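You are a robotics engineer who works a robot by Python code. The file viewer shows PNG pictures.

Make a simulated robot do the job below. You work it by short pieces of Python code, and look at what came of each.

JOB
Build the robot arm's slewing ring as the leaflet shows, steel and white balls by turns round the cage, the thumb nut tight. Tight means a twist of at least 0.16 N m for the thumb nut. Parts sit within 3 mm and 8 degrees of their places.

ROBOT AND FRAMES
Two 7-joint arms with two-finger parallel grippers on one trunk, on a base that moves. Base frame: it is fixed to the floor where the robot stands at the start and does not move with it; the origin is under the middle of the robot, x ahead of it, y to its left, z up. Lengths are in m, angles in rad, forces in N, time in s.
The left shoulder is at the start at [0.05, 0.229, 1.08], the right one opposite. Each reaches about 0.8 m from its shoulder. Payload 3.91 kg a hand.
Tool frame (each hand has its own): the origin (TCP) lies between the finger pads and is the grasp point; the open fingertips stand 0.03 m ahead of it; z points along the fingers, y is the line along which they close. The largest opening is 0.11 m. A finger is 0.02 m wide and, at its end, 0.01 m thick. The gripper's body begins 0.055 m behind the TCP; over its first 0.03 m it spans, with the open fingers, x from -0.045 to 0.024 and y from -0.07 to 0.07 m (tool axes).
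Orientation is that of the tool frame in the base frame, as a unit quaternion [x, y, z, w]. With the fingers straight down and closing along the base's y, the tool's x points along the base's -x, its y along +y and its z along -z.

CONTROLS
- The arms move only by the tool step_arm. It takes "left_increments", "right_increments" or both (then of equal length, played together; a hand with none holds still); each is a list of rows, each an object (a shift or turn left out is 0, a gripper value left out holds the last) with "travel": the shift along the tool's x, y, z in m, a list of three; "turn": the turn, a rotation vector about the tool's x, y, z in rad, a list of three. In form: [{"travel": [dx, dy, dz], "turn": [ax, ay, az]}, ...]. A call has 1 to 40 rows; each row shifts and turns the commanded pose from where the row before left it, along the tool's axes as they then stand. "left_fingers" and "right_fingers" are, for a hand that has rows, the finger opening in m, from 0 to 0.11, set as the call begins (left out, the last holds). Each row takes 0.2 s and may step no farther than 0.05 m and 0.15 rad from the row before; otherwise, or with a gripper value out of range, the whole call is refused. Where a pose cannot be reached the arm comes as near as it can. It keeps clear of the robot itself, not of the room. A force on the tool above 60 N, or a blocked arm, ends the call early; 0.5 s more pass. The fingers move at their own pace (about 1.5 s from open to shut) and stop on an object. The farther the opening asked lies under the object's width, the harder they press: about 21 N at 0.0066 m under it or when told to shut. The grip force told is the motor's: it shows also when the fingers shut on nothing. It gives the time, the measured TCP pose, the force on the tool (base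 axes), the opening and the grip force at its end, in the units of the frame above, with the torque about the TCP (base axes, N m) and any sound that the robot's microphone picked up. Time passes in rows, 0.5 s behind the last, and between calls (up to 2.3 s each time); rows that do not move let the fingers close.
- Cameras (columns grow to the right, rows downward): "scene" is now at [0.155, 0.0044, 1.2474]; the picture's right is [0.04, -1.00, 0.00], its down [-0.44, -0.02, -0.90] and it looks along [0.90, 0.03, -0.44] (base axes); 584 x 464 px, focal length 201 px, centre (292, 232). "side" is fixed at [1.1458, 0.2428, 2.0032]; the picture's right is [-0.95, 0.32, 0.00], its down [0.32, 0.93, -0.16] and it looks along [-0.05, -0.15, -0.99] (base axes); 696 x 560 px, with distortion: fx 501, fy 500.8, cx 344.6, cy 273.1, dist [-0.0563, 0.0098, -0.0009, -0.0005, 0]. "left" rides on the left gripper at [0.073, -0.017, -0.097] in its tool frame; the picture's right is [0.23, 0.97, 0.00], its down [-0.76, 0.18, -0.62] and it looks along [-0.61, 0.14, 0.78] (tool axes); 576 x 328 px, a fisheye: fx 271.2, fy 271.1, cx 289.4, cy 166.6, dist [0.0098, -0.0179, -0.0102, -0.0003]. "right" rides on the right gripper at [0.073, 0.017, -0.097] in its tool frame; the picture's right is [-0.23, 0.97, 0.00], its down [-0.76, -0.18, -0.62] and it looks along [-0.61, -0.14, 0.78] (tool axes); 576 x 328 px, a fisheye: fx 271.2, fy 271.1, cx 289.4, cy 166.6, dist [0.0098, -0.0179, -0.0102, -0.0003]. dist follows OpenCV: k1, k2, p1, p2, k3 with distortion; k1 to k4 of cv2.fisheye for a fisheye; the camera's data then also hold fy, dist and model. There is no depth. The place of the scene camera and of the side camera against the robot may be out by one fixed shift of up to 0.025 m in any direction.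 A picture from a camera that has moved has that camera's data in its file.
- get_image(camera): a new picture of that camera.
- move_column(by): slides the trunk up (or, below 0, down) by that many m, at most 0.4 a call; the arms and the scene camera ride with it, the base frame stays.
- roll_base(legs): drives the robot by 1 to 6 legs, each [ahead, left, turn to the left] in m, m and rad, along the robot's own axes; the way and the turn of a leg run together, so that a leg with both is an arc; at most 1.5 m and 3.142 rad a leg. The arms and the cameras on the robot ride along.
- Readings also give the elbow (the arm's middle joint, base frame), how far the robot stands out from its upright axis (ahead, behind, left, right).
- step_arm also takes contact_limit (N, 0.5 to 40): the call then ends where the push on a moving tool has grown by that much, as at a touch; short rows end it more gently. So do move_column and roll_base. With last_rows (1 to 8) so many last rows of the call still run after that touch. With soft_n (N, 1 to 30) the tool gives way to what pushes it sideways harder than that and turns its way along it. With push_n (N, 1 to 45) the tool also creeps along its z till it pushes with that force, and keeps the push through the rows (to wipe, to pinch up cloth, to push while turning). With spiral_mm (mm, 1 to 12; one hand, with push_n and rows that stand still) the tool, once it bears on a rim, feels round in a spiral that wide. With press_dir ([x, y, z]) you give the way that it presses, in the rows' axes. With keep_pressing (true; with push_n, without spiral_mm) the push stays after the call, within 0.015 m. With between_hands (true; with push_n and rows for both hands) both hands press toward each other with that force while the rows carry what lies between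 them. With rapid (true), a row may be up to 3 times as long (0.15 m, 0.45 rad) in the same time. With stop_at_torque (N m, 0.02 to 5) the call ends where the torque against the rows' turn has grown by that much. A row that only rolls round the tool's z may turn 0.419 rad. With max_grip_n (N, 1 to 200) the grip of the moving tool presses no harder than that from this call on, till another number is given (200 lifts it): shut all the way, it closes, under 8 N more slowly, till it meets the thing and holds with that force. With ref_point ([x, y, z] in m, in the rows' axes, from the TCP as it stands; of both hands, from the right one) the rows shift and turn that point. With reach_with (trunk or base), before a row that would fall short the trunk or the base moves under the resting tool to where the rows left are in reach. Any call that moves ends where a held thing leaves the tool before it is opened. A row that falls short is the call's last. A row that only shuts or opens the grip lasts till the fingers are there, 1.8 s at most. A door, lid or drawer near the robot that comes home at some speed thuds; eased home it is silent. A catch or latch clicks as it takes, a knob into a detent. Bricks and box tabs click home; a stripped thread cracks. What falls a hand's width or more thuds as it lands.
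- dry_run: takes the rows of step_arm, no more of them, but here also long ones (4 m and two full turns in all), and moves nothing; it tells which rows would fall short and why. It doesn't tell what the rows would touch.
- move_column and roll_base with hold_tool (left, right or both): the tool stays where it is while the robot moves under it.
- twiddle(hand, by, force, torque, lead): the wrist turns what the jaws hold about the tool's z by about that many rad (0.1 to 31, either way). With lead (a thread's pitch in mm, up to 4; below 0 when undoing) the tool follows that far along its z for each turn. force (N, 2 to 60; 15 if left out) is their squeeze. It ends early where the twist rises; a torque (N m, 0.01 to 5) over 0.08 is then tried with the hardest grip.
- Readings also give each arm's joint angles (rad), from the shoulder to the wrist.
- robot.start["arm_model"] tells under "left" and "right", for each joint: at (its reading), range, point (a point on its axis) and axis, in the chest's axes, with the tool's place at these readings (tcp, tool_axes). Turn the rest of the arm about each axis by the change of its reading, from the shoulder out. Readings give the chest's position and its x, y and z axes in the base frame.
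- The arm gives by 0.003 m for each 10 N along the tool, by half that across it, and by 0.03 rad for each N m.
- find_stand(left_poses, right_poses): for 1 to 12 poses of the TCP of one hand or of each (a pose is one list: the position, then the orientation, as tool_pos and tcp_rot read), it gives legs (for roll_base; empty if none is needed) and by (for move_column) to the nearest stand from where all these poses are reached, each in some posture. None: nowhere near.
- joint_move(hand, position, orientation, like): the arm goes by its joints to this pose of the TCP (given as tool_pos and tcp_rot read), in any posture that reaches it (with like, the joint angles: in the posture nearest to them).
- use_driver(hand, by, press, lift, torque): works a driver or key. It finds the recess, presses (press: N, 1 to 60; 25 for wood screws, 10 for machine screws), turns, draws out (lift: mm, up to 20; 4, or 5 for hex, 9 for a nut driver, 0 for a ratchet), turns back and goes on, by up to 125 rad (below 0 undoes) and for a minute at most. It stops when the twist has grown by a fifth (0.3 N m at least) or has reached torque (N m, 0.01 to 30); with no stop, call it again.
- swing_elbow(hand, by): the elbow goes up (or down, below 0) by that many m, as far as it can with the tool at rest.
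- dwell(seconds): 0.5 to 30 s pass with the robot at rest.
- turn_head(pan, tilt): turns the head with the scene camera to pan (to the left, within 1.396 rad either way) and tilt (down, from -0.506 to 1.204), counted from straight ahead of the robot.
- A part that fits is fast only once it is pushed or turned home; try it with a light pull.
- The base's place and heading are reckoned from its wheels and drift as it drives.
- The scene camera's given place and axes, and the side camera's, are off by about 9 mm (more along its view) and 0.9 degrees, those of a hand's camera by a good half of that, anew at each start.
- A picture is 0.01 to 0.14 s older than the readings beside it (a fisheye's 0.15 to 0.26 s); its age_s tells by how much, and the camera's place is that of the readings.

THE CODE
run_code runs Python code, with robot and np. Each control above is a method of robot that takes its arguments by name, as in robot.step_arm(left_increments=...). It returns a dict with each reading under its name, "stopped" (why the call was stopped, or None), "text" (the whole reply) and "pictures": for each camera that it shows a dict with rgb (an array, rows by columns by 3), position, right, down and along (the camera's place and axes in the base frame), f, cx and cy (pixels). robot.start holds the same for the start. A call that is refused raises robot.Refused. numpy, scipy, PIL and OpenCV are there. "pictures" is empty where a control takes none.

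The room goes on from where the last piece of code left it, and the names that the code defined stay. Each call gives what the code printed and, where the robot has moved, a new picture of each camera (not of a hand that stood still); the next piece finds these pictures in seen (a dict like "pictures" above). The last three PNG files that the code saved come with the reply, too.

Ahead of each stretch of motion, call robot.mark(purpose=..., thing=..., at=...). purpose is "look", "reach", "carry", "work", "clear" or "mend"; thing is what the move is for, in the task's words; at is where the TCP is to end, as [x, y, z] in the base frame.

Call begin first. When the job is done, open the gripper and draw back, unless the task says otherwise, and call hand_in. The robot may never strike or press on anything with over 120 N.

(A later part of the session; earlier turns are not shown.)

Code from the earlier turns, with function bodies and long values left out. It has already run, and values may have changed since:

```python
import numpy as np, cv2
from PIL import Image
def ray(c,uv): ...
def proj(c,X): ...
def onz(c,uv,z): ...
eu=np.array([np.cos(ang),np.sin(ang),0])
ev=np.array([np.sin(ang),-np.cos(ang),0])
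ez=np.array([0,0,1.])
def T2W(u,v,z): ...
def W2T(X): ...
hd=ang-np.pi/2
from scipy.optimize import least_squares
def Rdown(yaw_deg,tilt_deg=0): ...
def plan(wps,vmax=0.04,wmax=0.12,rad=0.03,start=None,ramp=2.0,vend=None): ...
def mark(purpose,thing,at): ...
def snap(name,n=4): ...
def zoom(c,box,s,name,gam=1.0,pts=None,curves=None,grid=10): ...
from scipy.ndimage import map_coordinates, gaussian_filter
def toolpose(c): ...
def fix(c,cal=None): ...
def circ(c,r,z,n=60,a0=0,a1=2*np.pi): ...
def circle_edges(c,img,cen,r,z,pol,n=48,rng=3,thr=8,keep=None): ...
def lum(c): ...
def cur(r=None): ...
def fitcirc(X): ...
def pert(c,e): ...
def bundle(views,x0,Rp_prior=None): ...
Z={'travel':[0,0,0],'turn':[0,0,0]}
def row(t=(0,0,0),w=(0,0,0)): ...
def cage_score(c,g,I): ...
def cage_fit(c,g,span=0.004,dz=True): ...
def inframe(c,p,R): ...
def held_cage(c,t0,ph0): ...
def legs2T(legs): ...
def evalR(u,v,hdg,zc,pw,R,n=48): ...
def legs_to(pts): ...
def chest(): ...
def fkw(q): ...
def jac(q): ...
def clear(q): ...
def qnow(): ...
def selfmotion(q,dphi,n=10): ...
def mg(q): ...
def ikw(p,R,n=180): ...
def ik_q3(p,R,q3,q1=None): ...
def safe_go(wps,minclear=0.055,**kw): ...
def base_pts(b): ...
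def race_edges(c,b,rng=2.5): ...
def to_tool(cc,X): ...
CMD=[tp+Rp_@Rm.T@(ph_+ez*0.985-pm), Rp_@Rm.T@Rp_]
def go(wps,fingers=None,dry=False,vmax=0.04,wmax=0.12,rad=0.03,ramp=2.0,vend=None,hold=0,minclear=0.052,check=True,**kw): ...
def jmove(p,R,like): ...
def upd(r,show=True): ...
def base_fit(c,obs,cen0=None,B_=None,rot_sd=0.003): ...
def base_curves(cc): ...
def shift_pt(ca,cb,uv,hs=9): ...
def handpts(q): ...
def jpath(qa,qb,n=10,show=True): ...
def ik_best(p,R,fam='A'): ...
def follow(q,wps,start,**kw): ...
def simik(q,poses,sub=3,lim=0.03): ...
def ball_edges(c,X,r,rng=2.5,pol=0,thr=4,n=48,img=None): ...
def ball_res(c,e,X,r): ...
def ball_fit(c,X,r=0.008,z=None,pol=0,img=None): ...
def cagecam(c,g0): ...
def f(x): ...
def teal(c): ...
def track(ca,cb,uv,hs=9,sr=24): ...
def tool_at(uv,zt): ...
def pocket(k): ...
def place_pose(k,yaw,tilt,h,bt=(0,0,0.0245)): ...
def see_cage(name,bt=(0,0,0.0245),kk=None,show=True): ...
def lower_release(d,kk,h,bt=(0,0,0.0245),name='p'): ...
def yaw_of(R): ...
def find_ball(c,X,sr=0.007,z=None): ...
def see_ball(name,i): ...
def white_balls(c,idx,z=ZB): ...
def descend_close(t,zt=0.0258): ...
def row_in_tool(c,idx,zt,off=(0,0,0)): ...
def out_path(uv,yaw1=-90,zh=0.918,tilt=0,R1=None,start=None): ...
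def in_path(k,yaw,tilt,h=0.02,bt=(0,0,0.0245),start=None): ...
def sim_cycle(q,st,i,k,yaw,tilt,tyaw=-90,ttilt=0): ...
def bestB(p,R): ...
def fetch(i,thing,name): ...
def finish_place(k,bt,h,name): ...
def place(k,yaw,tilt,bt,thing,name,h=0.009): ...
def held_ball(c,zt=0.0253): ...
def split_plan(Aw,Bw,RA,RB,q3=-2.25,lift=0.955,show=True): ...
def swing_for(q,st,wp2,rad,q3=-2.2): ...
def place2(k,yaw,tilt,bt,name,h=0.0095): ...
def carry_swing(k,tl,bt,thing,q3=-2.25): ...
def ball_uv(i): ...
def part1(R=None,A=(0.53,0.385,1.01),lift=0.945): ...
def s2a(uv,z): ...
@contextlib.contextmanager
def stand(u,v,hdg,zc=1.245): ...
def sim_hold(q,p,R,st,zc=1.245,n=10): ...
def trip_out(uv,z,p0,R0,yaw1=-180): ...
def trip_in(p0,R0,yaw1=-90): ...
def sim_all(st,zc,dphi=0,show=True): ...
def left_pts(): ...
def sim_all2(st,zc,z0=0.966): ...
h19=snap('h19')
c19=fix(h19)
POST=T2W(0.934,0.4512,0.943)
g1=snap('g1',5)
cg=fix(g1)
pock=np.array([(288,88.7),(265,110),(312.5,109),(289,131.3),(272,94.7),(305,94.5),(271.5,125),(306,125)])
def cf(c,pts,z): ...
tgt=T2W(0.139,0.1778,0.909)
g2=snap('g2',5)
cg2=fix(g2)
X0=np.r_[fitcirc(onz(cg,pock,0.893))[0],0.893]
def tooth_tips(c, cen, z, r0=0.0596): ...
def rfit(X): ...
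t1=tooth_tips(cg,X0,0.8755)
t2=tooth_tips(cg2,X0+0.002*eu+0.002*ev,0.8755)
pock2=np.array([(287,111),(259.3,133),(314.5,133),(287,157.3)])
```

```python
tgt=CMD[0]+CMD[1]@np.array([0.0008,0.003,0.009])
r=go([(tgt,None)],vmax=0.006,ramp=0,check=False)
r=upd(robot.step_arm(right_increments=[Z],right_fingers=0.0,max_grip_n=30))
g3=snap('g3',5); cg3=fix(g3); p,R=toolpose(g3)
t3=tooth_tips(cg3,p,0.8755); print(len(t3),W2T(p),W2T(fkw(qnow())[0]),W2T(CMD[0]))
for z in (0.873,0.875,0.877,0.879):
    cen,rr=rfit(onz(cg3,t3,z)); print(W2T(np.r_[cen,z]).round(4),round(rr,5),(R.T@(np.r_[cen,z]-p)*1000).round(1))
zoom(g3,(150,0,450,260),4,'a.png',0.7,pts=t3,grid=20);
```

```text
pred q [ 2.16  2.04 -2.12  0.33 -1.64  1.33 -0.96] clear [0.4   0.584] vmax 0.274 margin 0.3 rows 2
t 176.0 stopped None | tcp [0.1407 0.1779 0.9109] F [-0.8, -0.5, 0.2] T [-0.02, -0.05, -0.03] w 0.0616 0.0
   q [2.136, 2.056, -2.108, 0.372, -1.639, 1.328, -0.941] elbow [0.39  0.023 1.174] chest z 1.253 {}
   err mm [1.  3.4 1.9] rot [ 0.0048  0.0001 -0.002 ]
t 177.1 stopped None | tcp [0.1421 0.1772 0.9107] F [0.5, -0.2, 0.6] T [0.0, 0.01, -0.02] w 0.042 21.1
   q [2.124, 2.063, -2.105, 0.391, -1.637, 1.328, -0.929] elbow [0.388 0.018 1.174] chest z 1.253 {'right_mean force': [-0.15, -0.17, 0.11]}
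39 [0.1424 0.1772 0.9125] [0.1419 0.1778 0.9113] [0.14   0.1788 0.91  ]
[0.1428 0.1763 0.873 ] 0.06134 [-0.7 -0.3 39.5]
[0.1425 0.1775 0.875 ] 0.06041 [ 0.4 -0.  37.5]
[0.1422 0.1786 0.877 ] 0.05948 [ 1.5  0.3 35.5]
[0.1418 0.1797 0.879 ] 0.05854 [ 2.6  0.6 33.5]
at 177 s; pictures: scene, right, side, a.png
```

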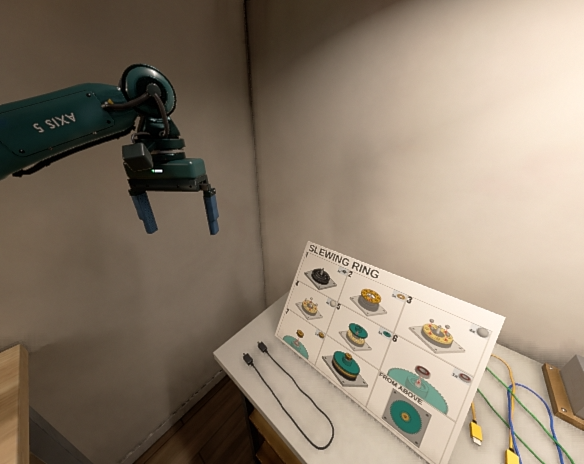

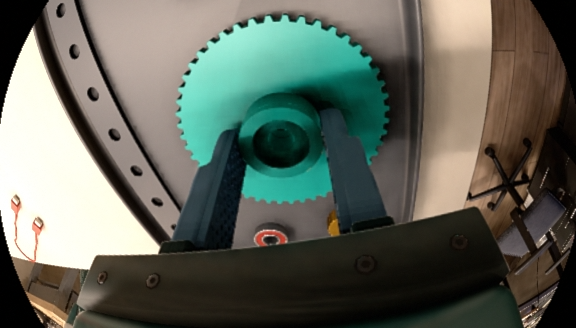

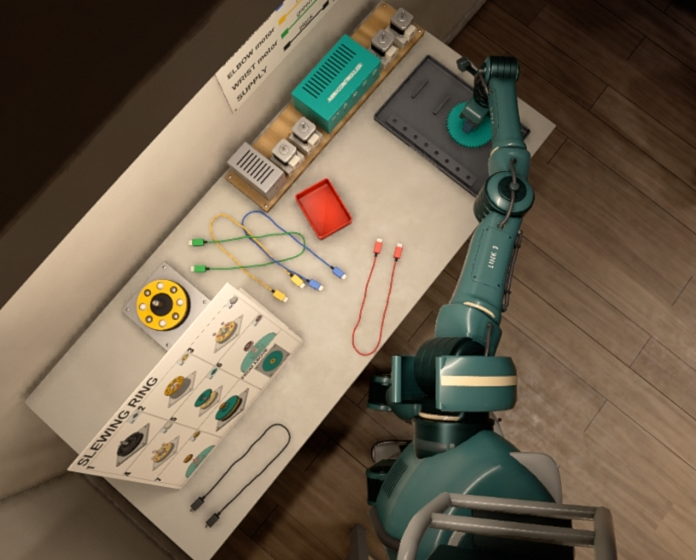

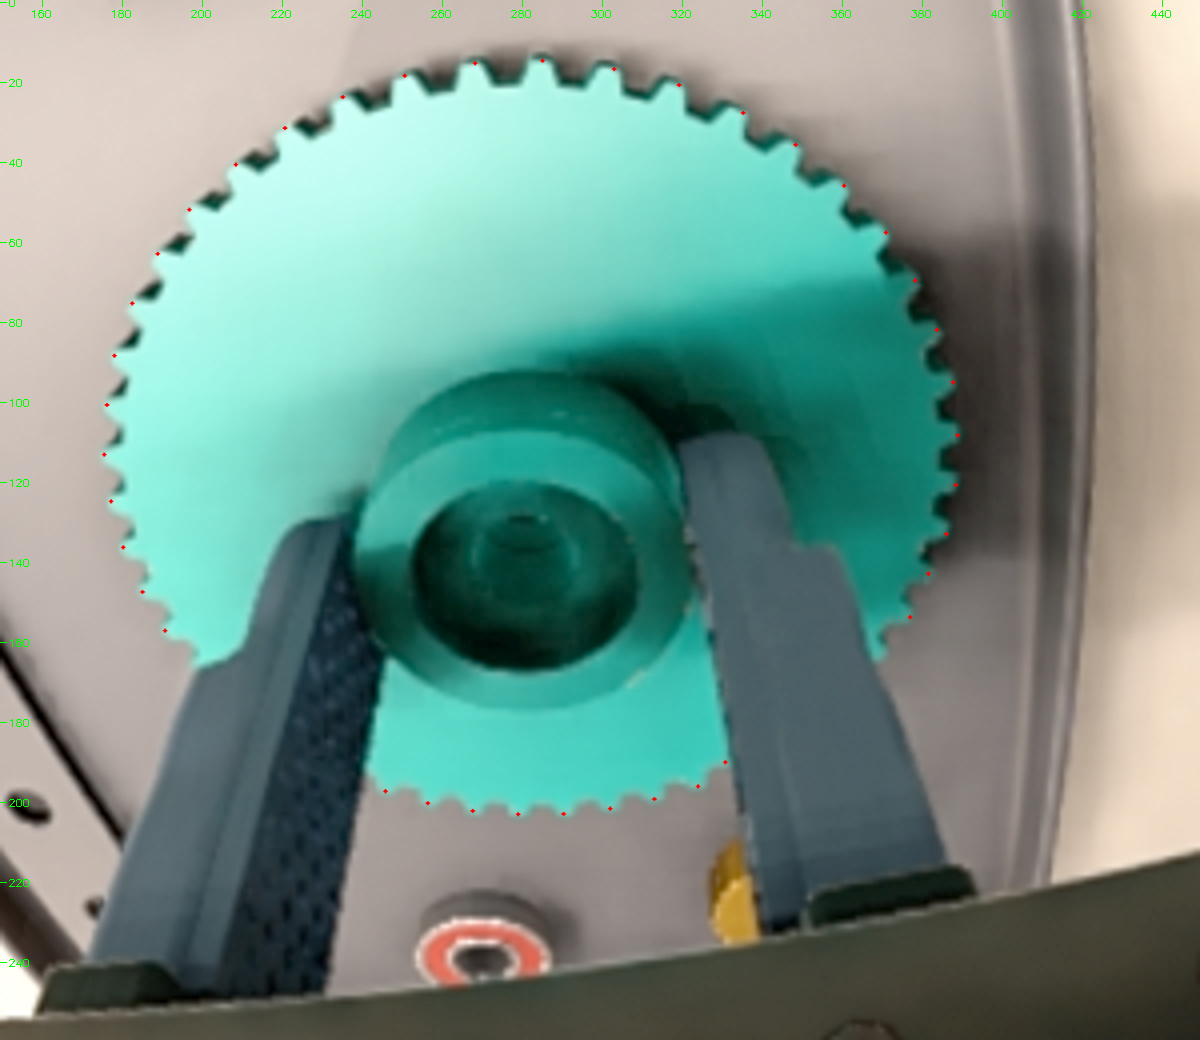

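```python
SN=tuple(W2T(chest()[0])[:2])+(np.degrees(np.arctan2(chest()[1][1,0],chest()[1][0,0])-hd),); print(SN)
for dz in (0,0.026):
    with stand(*SN,zc=1.253+dz):
        p0=CMD[0]+[0,0,dz]
        wp=[(np.r_[p0[:2],0.97]+0.004*eu,None),(T2W(0.50,0.33,1.02),Rdown(-135)),(T2W(0.78,0.44,1.02),Rdown(-103)),(T2W(0.934,0.4512,1.005),Rdown(-90)),(T2W(0.934,0.4512,0.95),None)]
        qs=simik(qnow(),plan(wp,0.045,0.14,[0.03,0.12,0.1,0.01],(p0,CMD[1])),2)
        print(dz,qs[-1].round(2),np.array([clear(x)[0] for x in qs[-10:]]).round(3))
```

```text
(np.float64(0.8234465314140386), np.float64(-0.24932526928129212), np.float64(38.055565822638606))
0 [ 1.45  0.5  -1.81  0.63 -1.39  1.31 -0.79] [0.195 0.171 0.154 0.14  0.126 0.112 0.1   0.089 0.062 0.051]
0.026 [ 1.43  0.45 -1.92  0.55 -1.28  1.24 -0.83] [0.19  0.167 0.152 0.141 0.13  0.119 0.11  0.099 0.071 0.059]
at 177 s; pictures: none, as the robot has not moved
```

```python
hov=T2W(0.934,0.4512,1.001)
mark('carry','gear',T2W(0.934,0.4512,0.952))
r=upd(robot.move_column(by=0.026)); CMD[0]=CMD[0]+[0,0,0.026]
assert r['right_grip_width']>0.039
wp=[(np.r_[CMD[0][:2],0.975]+0.008*eu,None),(T2W(0.50,0.33,1.025),Rdown(-135)),(T2W(0.78,0.44,1.02),Rdown(-103)),(hov+[0,0,0.014],Rdown(-90)),(hov,None)]
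r=go(wp,vmax=0.04,wmax=0.13,rad=[0.03,0.12,0.1,0.012],ramp=2.5,hold=1)
g4=snap('g4',5); print(clear(qnow()))
Image.fromarray(g4['rgb']).resize((1728,984),Image.BICUBIC).save('a.png')
```

```text
t 178.1 stopped None | tcp [0.1419 0.1762 0.9375] F [0.2, -0.5, -1.2] T [0.03, 0.02, -0.01] w 0.042 21.0
   q [2.115, 2.063, -2.105, 0.396, -1.627, 1.328, -0.927] elbow [0.387 0.017 1.202] chest z 1.2774 {}
pred q [ 1.53  0.52 -1.9   0.67 -1.32  1.33 -0.78] clear [0.096 0.059] vmax 0.521 margin 0.33 rows 26
t 183.8 stopped None | tcp [0.9361 0.4518 1.0013] F [0.1, 0.1, -1.2] T [-0.02, -0.01, 0.02] w 0.042 20.8
   q [1.541, 0.52, -1.911, 0.688, -1.307, 1.325, -0.764] elbow [0.736 0.233 1.258] chest z 1.2748 {}
   err mm [1.6 0.7 2.7] rot [-0.0013 -0.0023 -0.0011]
(np.float64(0.09738335654001938), np.float64(0.07959975941803354), np.float64(0.5212522639791268))
at 184 s; pictures: scene, right, left, side, a.png
```

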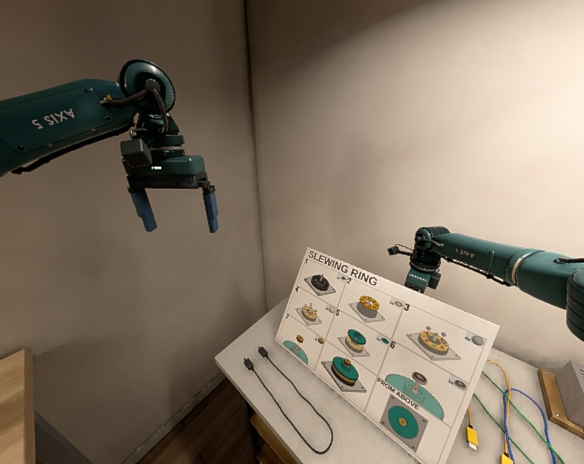

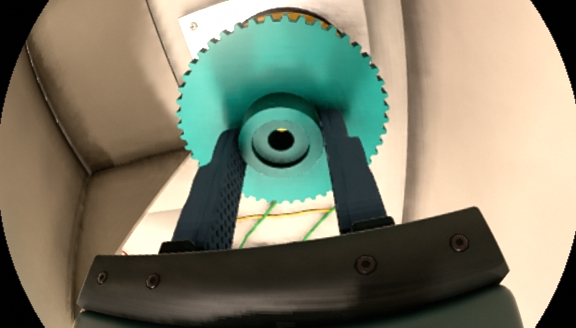

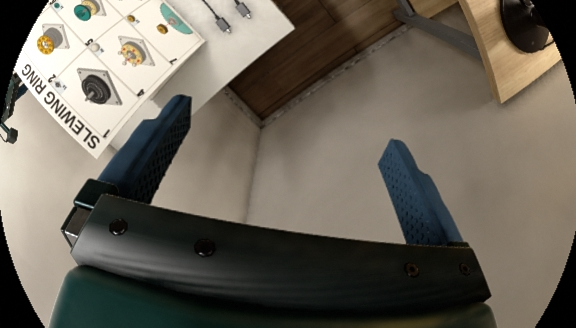

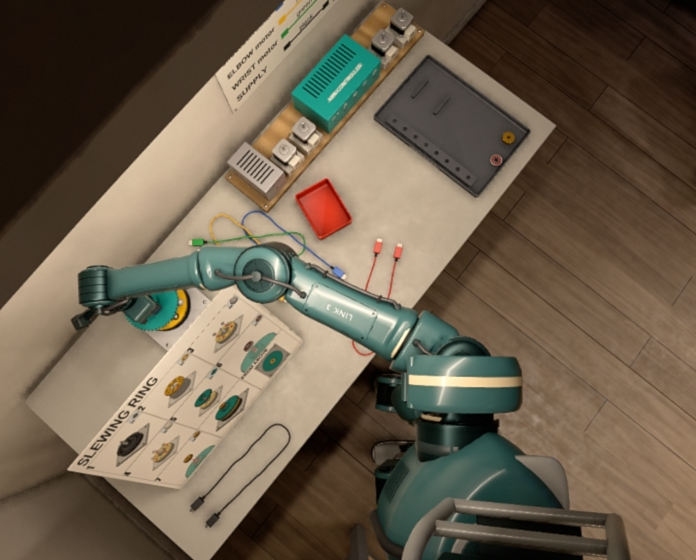

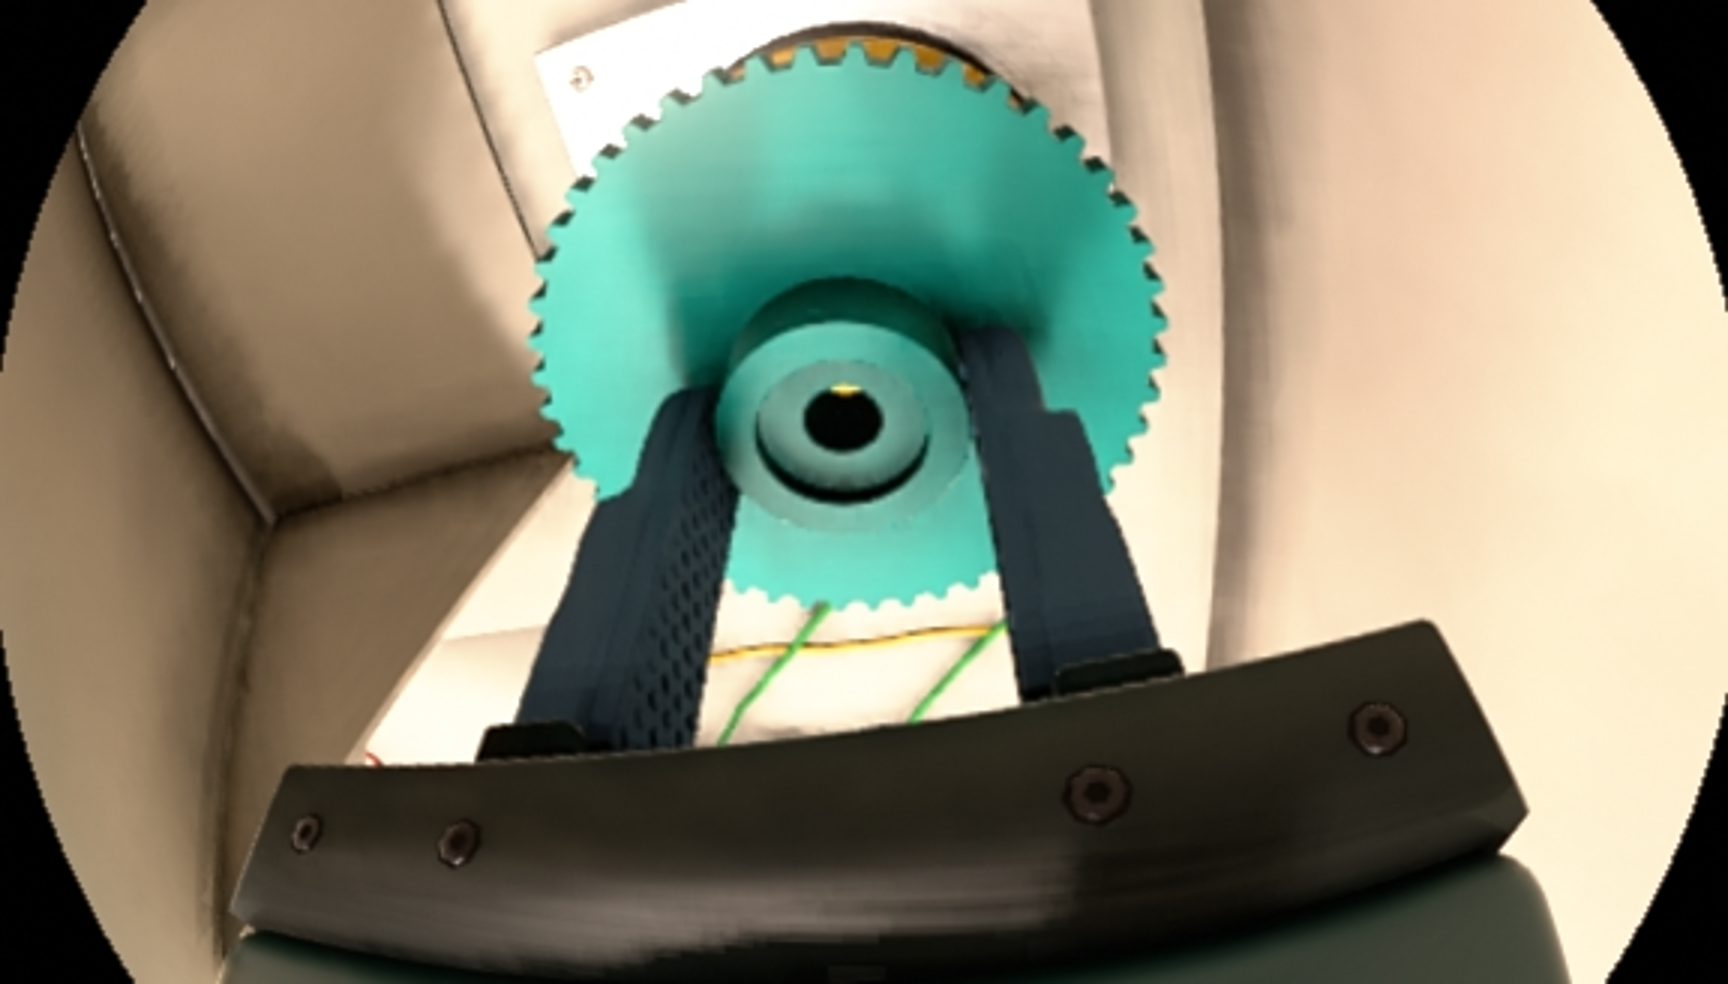

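```python
cg4=fix(g4)
a=zoom(g4,(172,5,222,45),12,None,2.0,grid=5); b=zoom(h19,(112,0,162,40),12,None,2.0,grid=5)
Image.fromarray(np.hstack([a,b])).save('z.png')
zoom(g4,(225,0,355,45),10,'a.png',0.7,curves=[proj(cg4,circ(POST,0.0561,0.9018,200)),proj(cg4,circ(POST,0.0581,0.872,200))]);
```

```text
at 184 s; pictures: z.png, a.png
```

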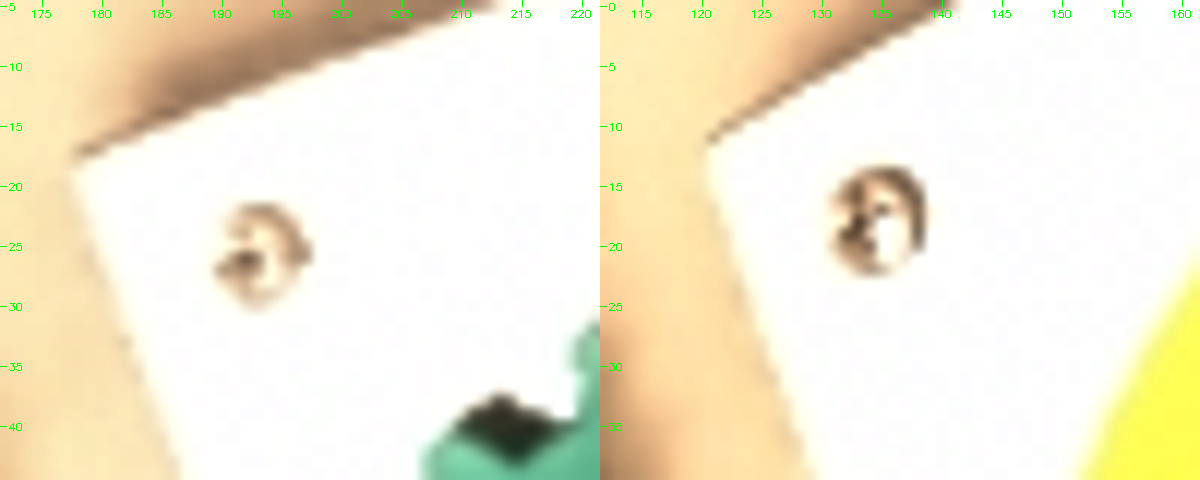

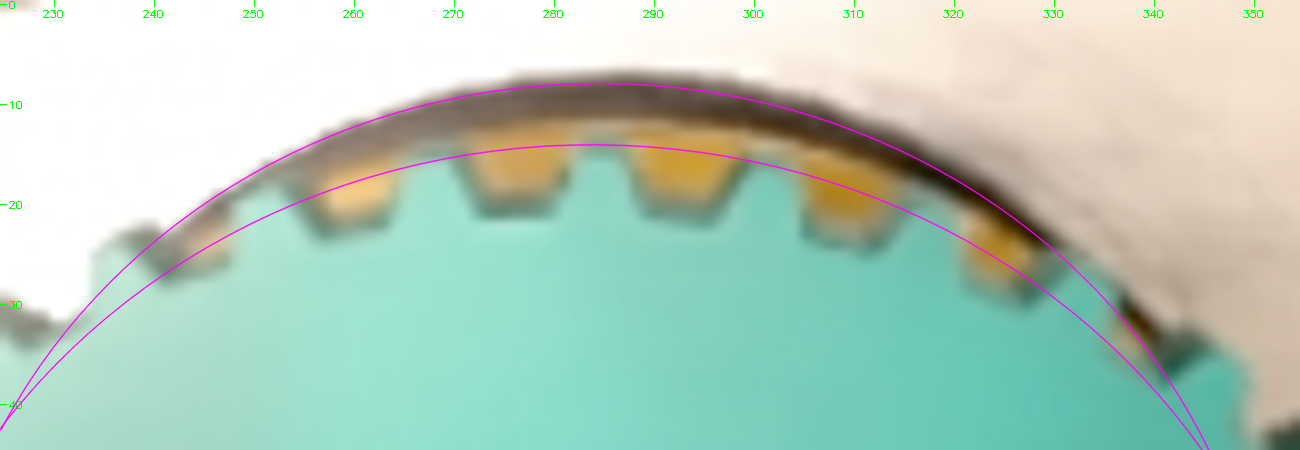

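```python
s19=onz(c19,(134.7,17.9),0.872); s4=onz(cg4,(193.3,25.7),0.872); print(W2T(s19),W2T(s4))
k19=onz(c19,(120,11.8),0.872); k4=onz(cg4,(177.3,18.3),0.872); print(W2T(k19),W2T(k4))
p,R=toolpose(g4); print('tool',W2T(p),'fk',W2T(fkw(qnow())[0]),'axis',R[:,2]@np.c_[eu,ev,ez])
post4=POST+(s4-s19)
t4=tooth_tips(cg4,p,p[2]-0.0375); cen,rr=rfit(onz(cg4,t4,p[2]-0.0375)); print('gear',W2T(np.r_[cen,0]),rr,(R.T@(np.r_[cen,p[2]-0.0375]-p)*1000).round(1),len(t4))
print('post',W2T(post4))
e=circle_edges(cg4,lum(cg4),post4,0.0581,0.872,1,n=360,rng=3,thr=8,keep=lambda X,D,uv:(uv[:,1]<21)&(uv[:,0]>255)&(uv[:,0]<326))
X=onz(cg4,e,0.872); s=least_squares(lambda x:(np.linalg.norm(X[:,:2]-x,axis=1)-0.0581)*1000,post4[:2],loss='soft_l1',f_scale=0.3); print('race',W2T(np.r_[s.x,0]),len(e))
# tilt of the gear in the hand
def gear_pose(c,t,p,R):
    def f(x):
        n=R@np.array([x[3],x[4],1.]); n/=np.linalg.norm(n); C=p+R@x[:3]; d=ray(c,t); X=c['position']+d*(((C-c['position'])@n)/(d@n))[:,None]
        return (np.linalg.norm(X-C,axis=1)-0.0604)*1000
    return least_squares(f,[0,0,0.0375,0,0],loss='cauchy',f_scale=0.2,x_scale=[.001,.001,.001,.01,.01]).x
print(gear_pose(cg3,t3,*toolpose(g3)).round(4),gear_pose(cg4,t4,p,R).round(4))
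```

```text
[0.9969 0.3883 0.872 ] [0.9978 0.389  0.872 ]
[1.0079 0.3772 0.872 ] [1.0091 0.3776 0.872 ]
tool [0.9357 0.4515 1.0037] fk [0.9354 0.4512 1.0025] axis [ 0.0013  0.0023 -1.    ]
gear [0.9365 0.4516 0.    ] 0.0600447078713662 [ 0.7 -0.  37.5] 38
post [0.9349 0.4519 0.943 ]
race [0.9346 0.4528 0.    ] 58
[ 0.0004  0.      0.0374  0.0054 -0.0001] [ 0.0002 -0.      0.0381  0.0055 -0.0085]
at 184 s; pictures: none, as the robot has not moved
```

```python
gx=(0.9331,0.4518)
r=go([(T2W(*gx,0.996),None),(T2W(*gx,0.947),None)],vmax=0.005,rad=0.002,ramp=1,contact_limit=5,minclear=0.05)
print(r['text'][-400:] if r['stopped'] else '')
g5=snap('g5',4); print(W2T(toolpose(g5)[0]),W2T(fkw(qnow())[0]),clear(qnow()))
zoom(g5,(130,0,450,260),4,'a.png',0.8,grid=20);
```

```text
pred q [ 1.42  0.46 -1.9   0.55 -1.3   1.25 -0.83] clear [0.055 0.082] vmax 0.522 margin 0.52 rows 12
t 186.5 stopped None | tcp [0.9357 0.4519 0.9499] F [0.0, -0.5, 3.3] T [0.02, 0.04, -0.02] w 0.042 20.3
   q [1.426, 0.452, -1.895, 0.55, -1.302, 1.257, -0.831] elbow [0.756 0.227 1.227] chest z 1.2749 {}
   err mm [0.9 0.6 4. ] rot [-0.0002 -0.0002 -0.0006]

[0.9342 0.4517 0.951 ] [0.9362 0.4511 0.9504] (np.float64(0.056762998848290475), np.float64(0.103169153425773), np.float64(0.521119532242611))
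at 187 s; pictures: scene, right, side, a.png
```

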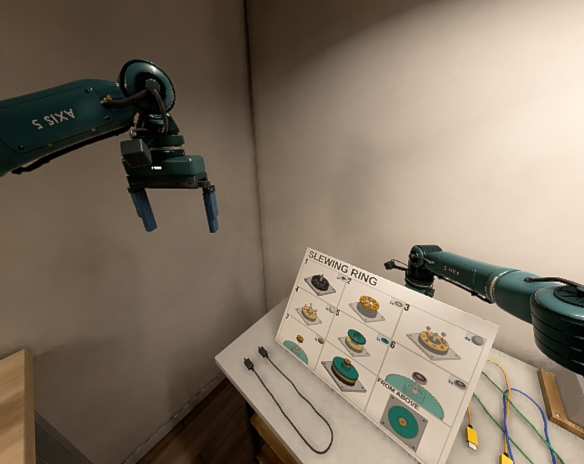

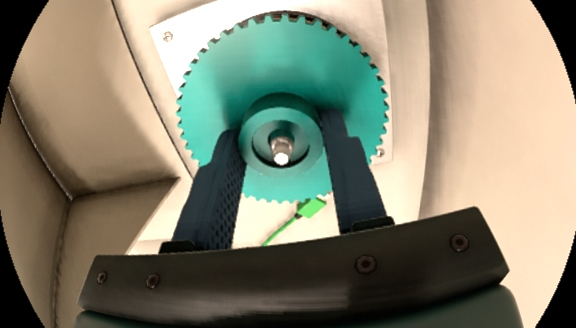

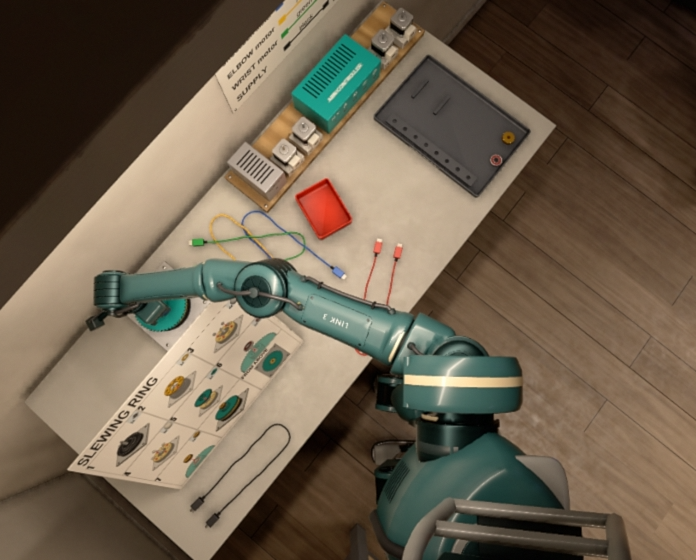

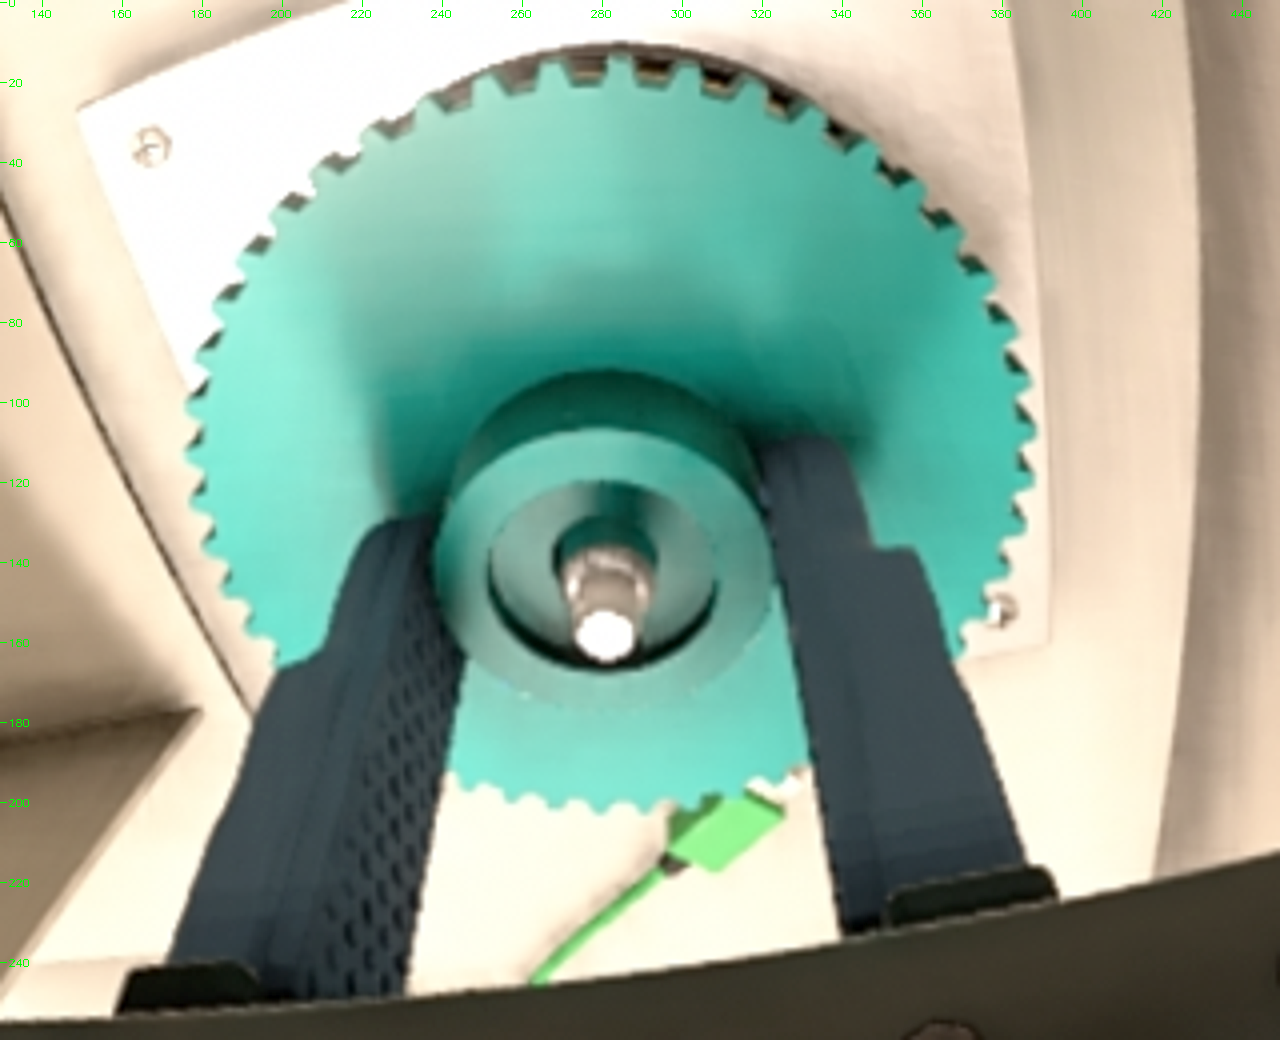

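```python
mark('clear','gear',CMD[0]+[0,0,0.045])
r=upd(robot.step_arm(right_increments=[Z],right_fingers=0.052))
g6=snap('g6',5); cg6=fix(g6); p,R=toolpose(g6)
t6=tooth_tips(cg6,p,p[2]-0.0375); x=gear_pose(cg6,t6,p,R); print(x.round(4),W2T(p+R@x[:3]),W2T(p),W2T(fkw(qnow())[0]))
print(gear_pose(fix(g5),tooth_tips(fix(g5),toolpose(g5)[0],toolpose(g5)[0][2]-0.0375),*toolpose(g5)).round(4))
zoom(g6,(230,85,330,185),10,'a.png',0.8,grid=10);
```

```text
t 187.5 stopped None | tcp [0.9359 0.4516 0.9499] F [-0.8, 0.3, 0.2] T [0.04, -0.02, 0.03] w 0.0515 0.1
   q [1.428, 0.456, -1.897, 0.557, -1.302, 1.257, -0.826] elbow [0.757 0.227 1.228] chest z 1.2748 {'right_mean force': [-0.04, -0.45, 0.13]}
[-0.0001  0.0001  0.0383 -0.0021 -0.0072] [0.9343 0.4515 0.9126] [0.9344 0.4514 0.951 ] [0.9353 0.4513 0.9504]
[ 0.0002 -0.      0.0383  0.0004 -0.0066]
at 188 s; pictures: scene, right, side, a.png
```

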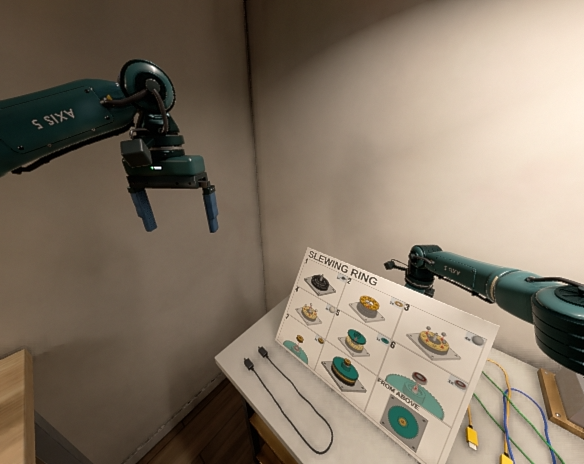

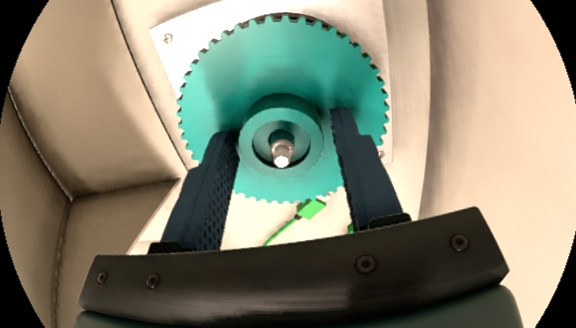

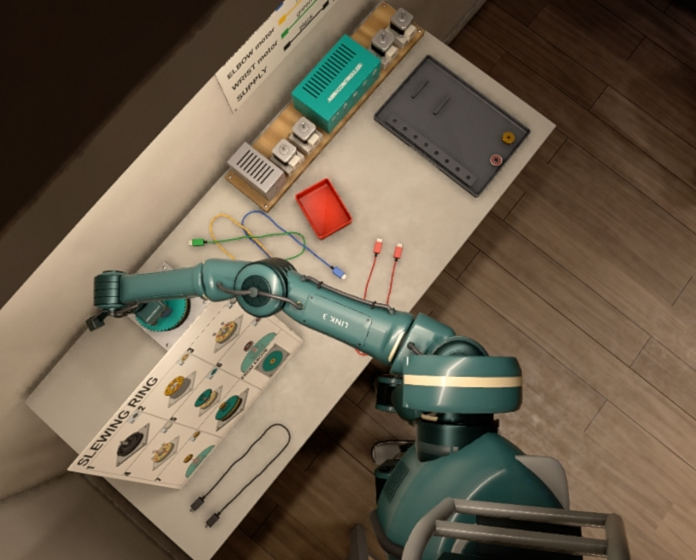

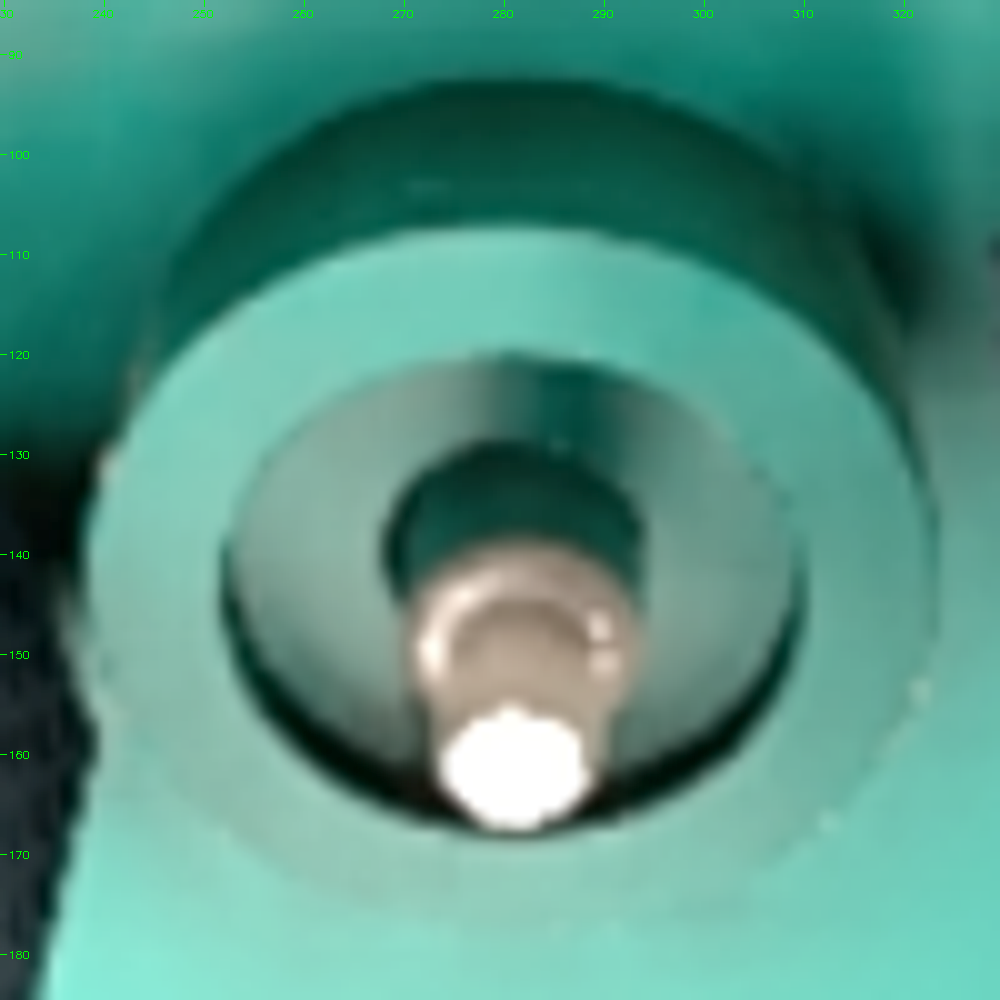

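```python
def cft(pts,zt):
    X=np.array([tool_at(q,zt) for q in pts]); cen,rr=fitcirc(X); return (cen*1000).round(2),round(rr*1000,2)
rim=[(251.8,143),(310.2,143),(281,119.8),(281,168.5),(258,158.5),(304,158.5)]
for zt in (0.019,0.020,0.021): print('rim',zt,cft(rim,zt))
hub=[(238.3,142),(323.3,140),(281,107),(281,177.3),(250,118.5),(312,119)]
for zt in (0.019,0.020,0.021): print('hub',zt,cft(hub,zt))
bore=[(267.7,139.5),(294,139),(281,128.5),(272,131.5),(290,131.5)]
for zt in (0.023,0.024,0.025,0.026): print('bore',zt,cft(bore,zt),'floor edge',(tool_at((275,163),zt)*1000).round(1))
top=[(273.6,161.5),(288.6,161.5),(281,155.3),(281,167.4)]
for zt in (0.005,0.006,0.007,0.008): print('top',zt,cft(top,zt))
sh=[(270.2,148),(293.5,148),(282,138.6),(274,141.5),(290,141.5)]
for zt in (0.016,0.017,0.018,0.019): print('sh',zt,cft(sh,zt))
th=[(274.5,150),(281.5,144.6),(288.5,149.5)]
for zt in (0.014,0.015,0.016): print('th',zt,cft(th,zt))
# bearing and nut from g1, g2
bo=np.array([(259.4,207.3),(291,207.3),(275,196),(275.5,218.2)]); 
for z in (0.873,0.875,0.877): print('bearing',cf(cg,bo,z),W2T(onz(cg2,(272.4,230.4),z)),W2T(onz(cg3,(270.5,239),z)))
no=np.array([(327,194),(358.8,193),(345,180.4),(343,206.2),(332,203),(334,184)])
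for z in (0.877,0.879,0.881): print('nut',cf(cg,no,z),W2T(onz(cg,(344.6,193),z)),W2T(onz(cg2,(348,217.7),z)))
```

```text
rim 0.019 (array([0.2 , 0.14]), np.float64(14.41))
rim 0.02 (array([-0.44, -0.04]), np.float64(14.54))
rim 0.021 (array([-1.09, -0.23]), np.float64(14.67))
hub 0.019 (array([0.3 , 0.17]), np.float64(20.92))
hub 0.02 (array([-0.34, -0.02]), np.float64(21.11))
hub 0.021 (array([-0.99, -0.21]), np.float64(21.3))
bore 0.023 (array([0.91, 0.27]), np.float64(6.65)) floor edge [-12.7  -6.4  23. ]
bore 0.024 (array([0.3 , 0.09]), np.float64(6.71)) floor edge [-13.4  -6.6  24. ]
bore 0.025 (array([-0.32, -0.09]), np.float64(6.76)) floor edge [-14.1  -6.9  25. ]
bore 0.026 (array([-0.94, -0.27]), np.float64(6.82)) floor edge [-14.9  -7.1  26. ]
top 0.005 (array([0.78, 0.8 ]), np.float64(3.41))
top 0.006 (array([0.05, 0.59]), np.float64(3.44))
top 0.007 (array([-0.68,  0.38]), np.float64(3.48))
top 0.008 (array([-1.41,  0.17]), np.float64(3.51))
sh 0.016 (array([0.27, 0.8 ]), np.float64(5.63))
sh 0.017 (array([-0.39,  0.61]), np.float64(5.69))
sh 0.018 (array([-1.05,  0.42]), np.float64(5.74))
sh 0.019 (array([-1.72,  0.23]), np.float64(5.79))
th 0.014 (array([0.55, 0.72]), np.float64(3.37))
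th 0.015 (array([-0.12,  0.53]), np.float64(3.41))
th 0.016 (array([-0.79,  0.34]), np.float64(3.44))
bearing (array([0.1747, 0.0765, 0.873 ]), np.float64(0.0143), np.float64(0.24)) [0.1773 0.0797 0.873 ] [0.1769 0.0775 0.873 ]
bearing (array([0.1741, 0.0785, 0.875 ]), np.float64(0.0141), np.float64(0.24)) [0.1766 0.0822 0.875 ] [0.176  0.0802 0.875 ]
bearing (array([0.1734, 0.0806, 0.877 ]), np.float64(0.0139), np.float64(0.23)) [0.1758 0.0846 0.877 ] [0.1752 0.0828 0.877 ]
nut (array([0.114 , 0.0839, 0.877 ]), np.float64(0.0142), np.float64(0.69)) [0.1128 0.0846 0.877 ] [0.1153 0.086  0.877 ]
nut (array([0.1141, 0.0859, 0.879 ]), np.float64(0.0141), np.float64(0.68)) [0.1129 0.0866 0.879 ] [0.1155 0.0885 0.879 ]
nut (array([0.1142, 0.088 , 0.881 ]), np.float64(0.0139), np.float64(0.67)) [0.113  0.0886 0.881 ] [0.1156 0.0909 0.881 ]
at 188 s; pictures: none, as the robot has not moved
```

```python
BE=(0.176,0.0805)
wp=[(np.r_[CMD[0][:2],0.992],None),(T2W(0.78,0.44,1.005),Rdown(-103)),(T2W(0.48,0.33,1.01),Rdown(-138)),(T2W(BE[0]+0.003,BE[1]+0.008,0.965),Rdown(-180)),(T2W(*BE,0.922),None)]
qs=go(wp,dry=True,vmax=0.045,wmax=0.14,rad=[0.02,0.1,0.12,0.04])
print(qs[-8:].round(2))
q=simik(qs[-1],[(wp[-1][0],Rdown(-180)),(T2W(*BE,0.9005),Rdown(-180))])[-1]; print(q.round(2),mg(q))
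```

```text
pred q [ 1.84  2.5  -1.97  1.07 -1.66  1.27 -0.71] clear [0.067 0.064] vmax 0.522 margin 0.06 rows 23
every row is in reach
[[ 1.73  2.28 -1.88  1.63 -1.69  1.39 -0.4 ]
 [ 1.72  2.36 -1.88  1.59 -1.68  1.37 -0.43]
 [ 1.72  2.42 -1.88  1.53 -1.67  1.36 -0.47]
 [ 1.72  2.47 -1.87  1.44 -1.66  1.35 -0.52]
 [ 1.73  2.5  -1.87  1.33 -1.65  1.34 -0.58]
 [ 1.75  2.5  -1.88  1.22 -1.64  1.33 -0.6 ]
 [ 1.81  2.5  -1.94  1.1  -1.65  1.29 -0.69]
 [ 1.84  2.5  -1.97  1.07 -1.66  1.27 -0.71]]
[ 1.9   2.49 -2.02  1.02 -1.67  1.23 -0.73] 0.07992424126987441
at 188 s; pictures: scene, side
```

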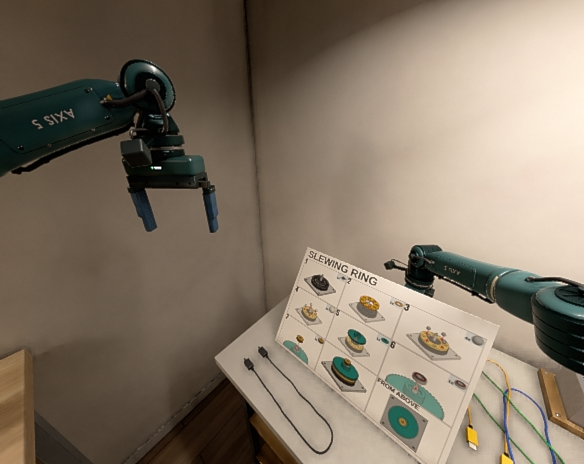

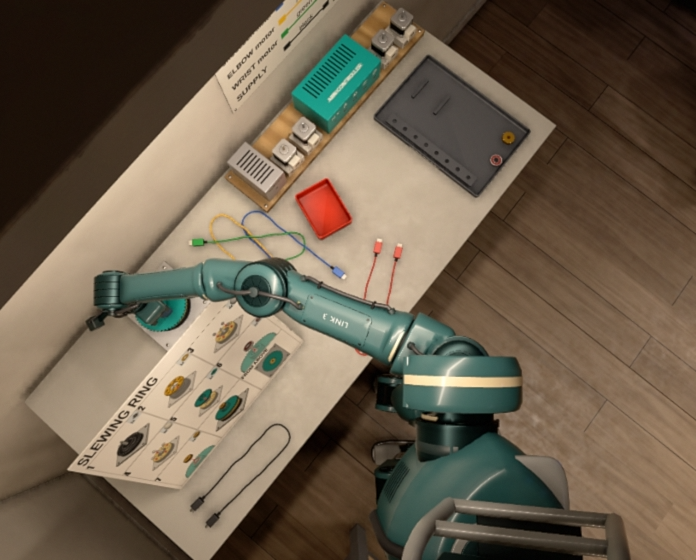

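```python
wp=[(np.r_[CMD[0][:2],0.992],None),(T2W(0.78,0.44,1.005),Rdown(-103)),(T2W(0.48,0.335,1.005),Rdown(-138)),(T2W(BE[0]+0.003,BE[1]+0.02,0.945),Rdown(-180)),(T2W(*BE,0.917),None)]
mark('reach','bearing',T2W(*BE,0.9005))
r=go(wp,vmax=0.045,wmax=0.14,rad=[0.02,0.1,0.12,0.04],hold=1)
e1=snap('e1',5); ce1=fix(e1)
zoom(e1,(200,60,380,200),7,'a.png',0.8,grid=10);
```

```text
pred q [ 1.83  2.49 -2.    1.06 -1.62  1.23 -0.71] clear [0.067 0.065] vmax 0.522 margin 0.08 rows 24
t 192.6 stopped None | tcp [0.1794 0.0775 0.9158] F [-0.7, -0.6, 0.4] T [0.02, -0.05, 0.01] w 0.0515 0.2
   q [1.834, 2.499, -2.005, 1.073, -1.628, 1.232, -0.705] elbow [ 0.378 -0.126  1.206] chest z 1.2779 {}
   err mm [0.1 5.  1.2] rot [ 0.0017 -0.0016 -0.0009]
at 193 s; pictures: scene, right, side, a.png
```

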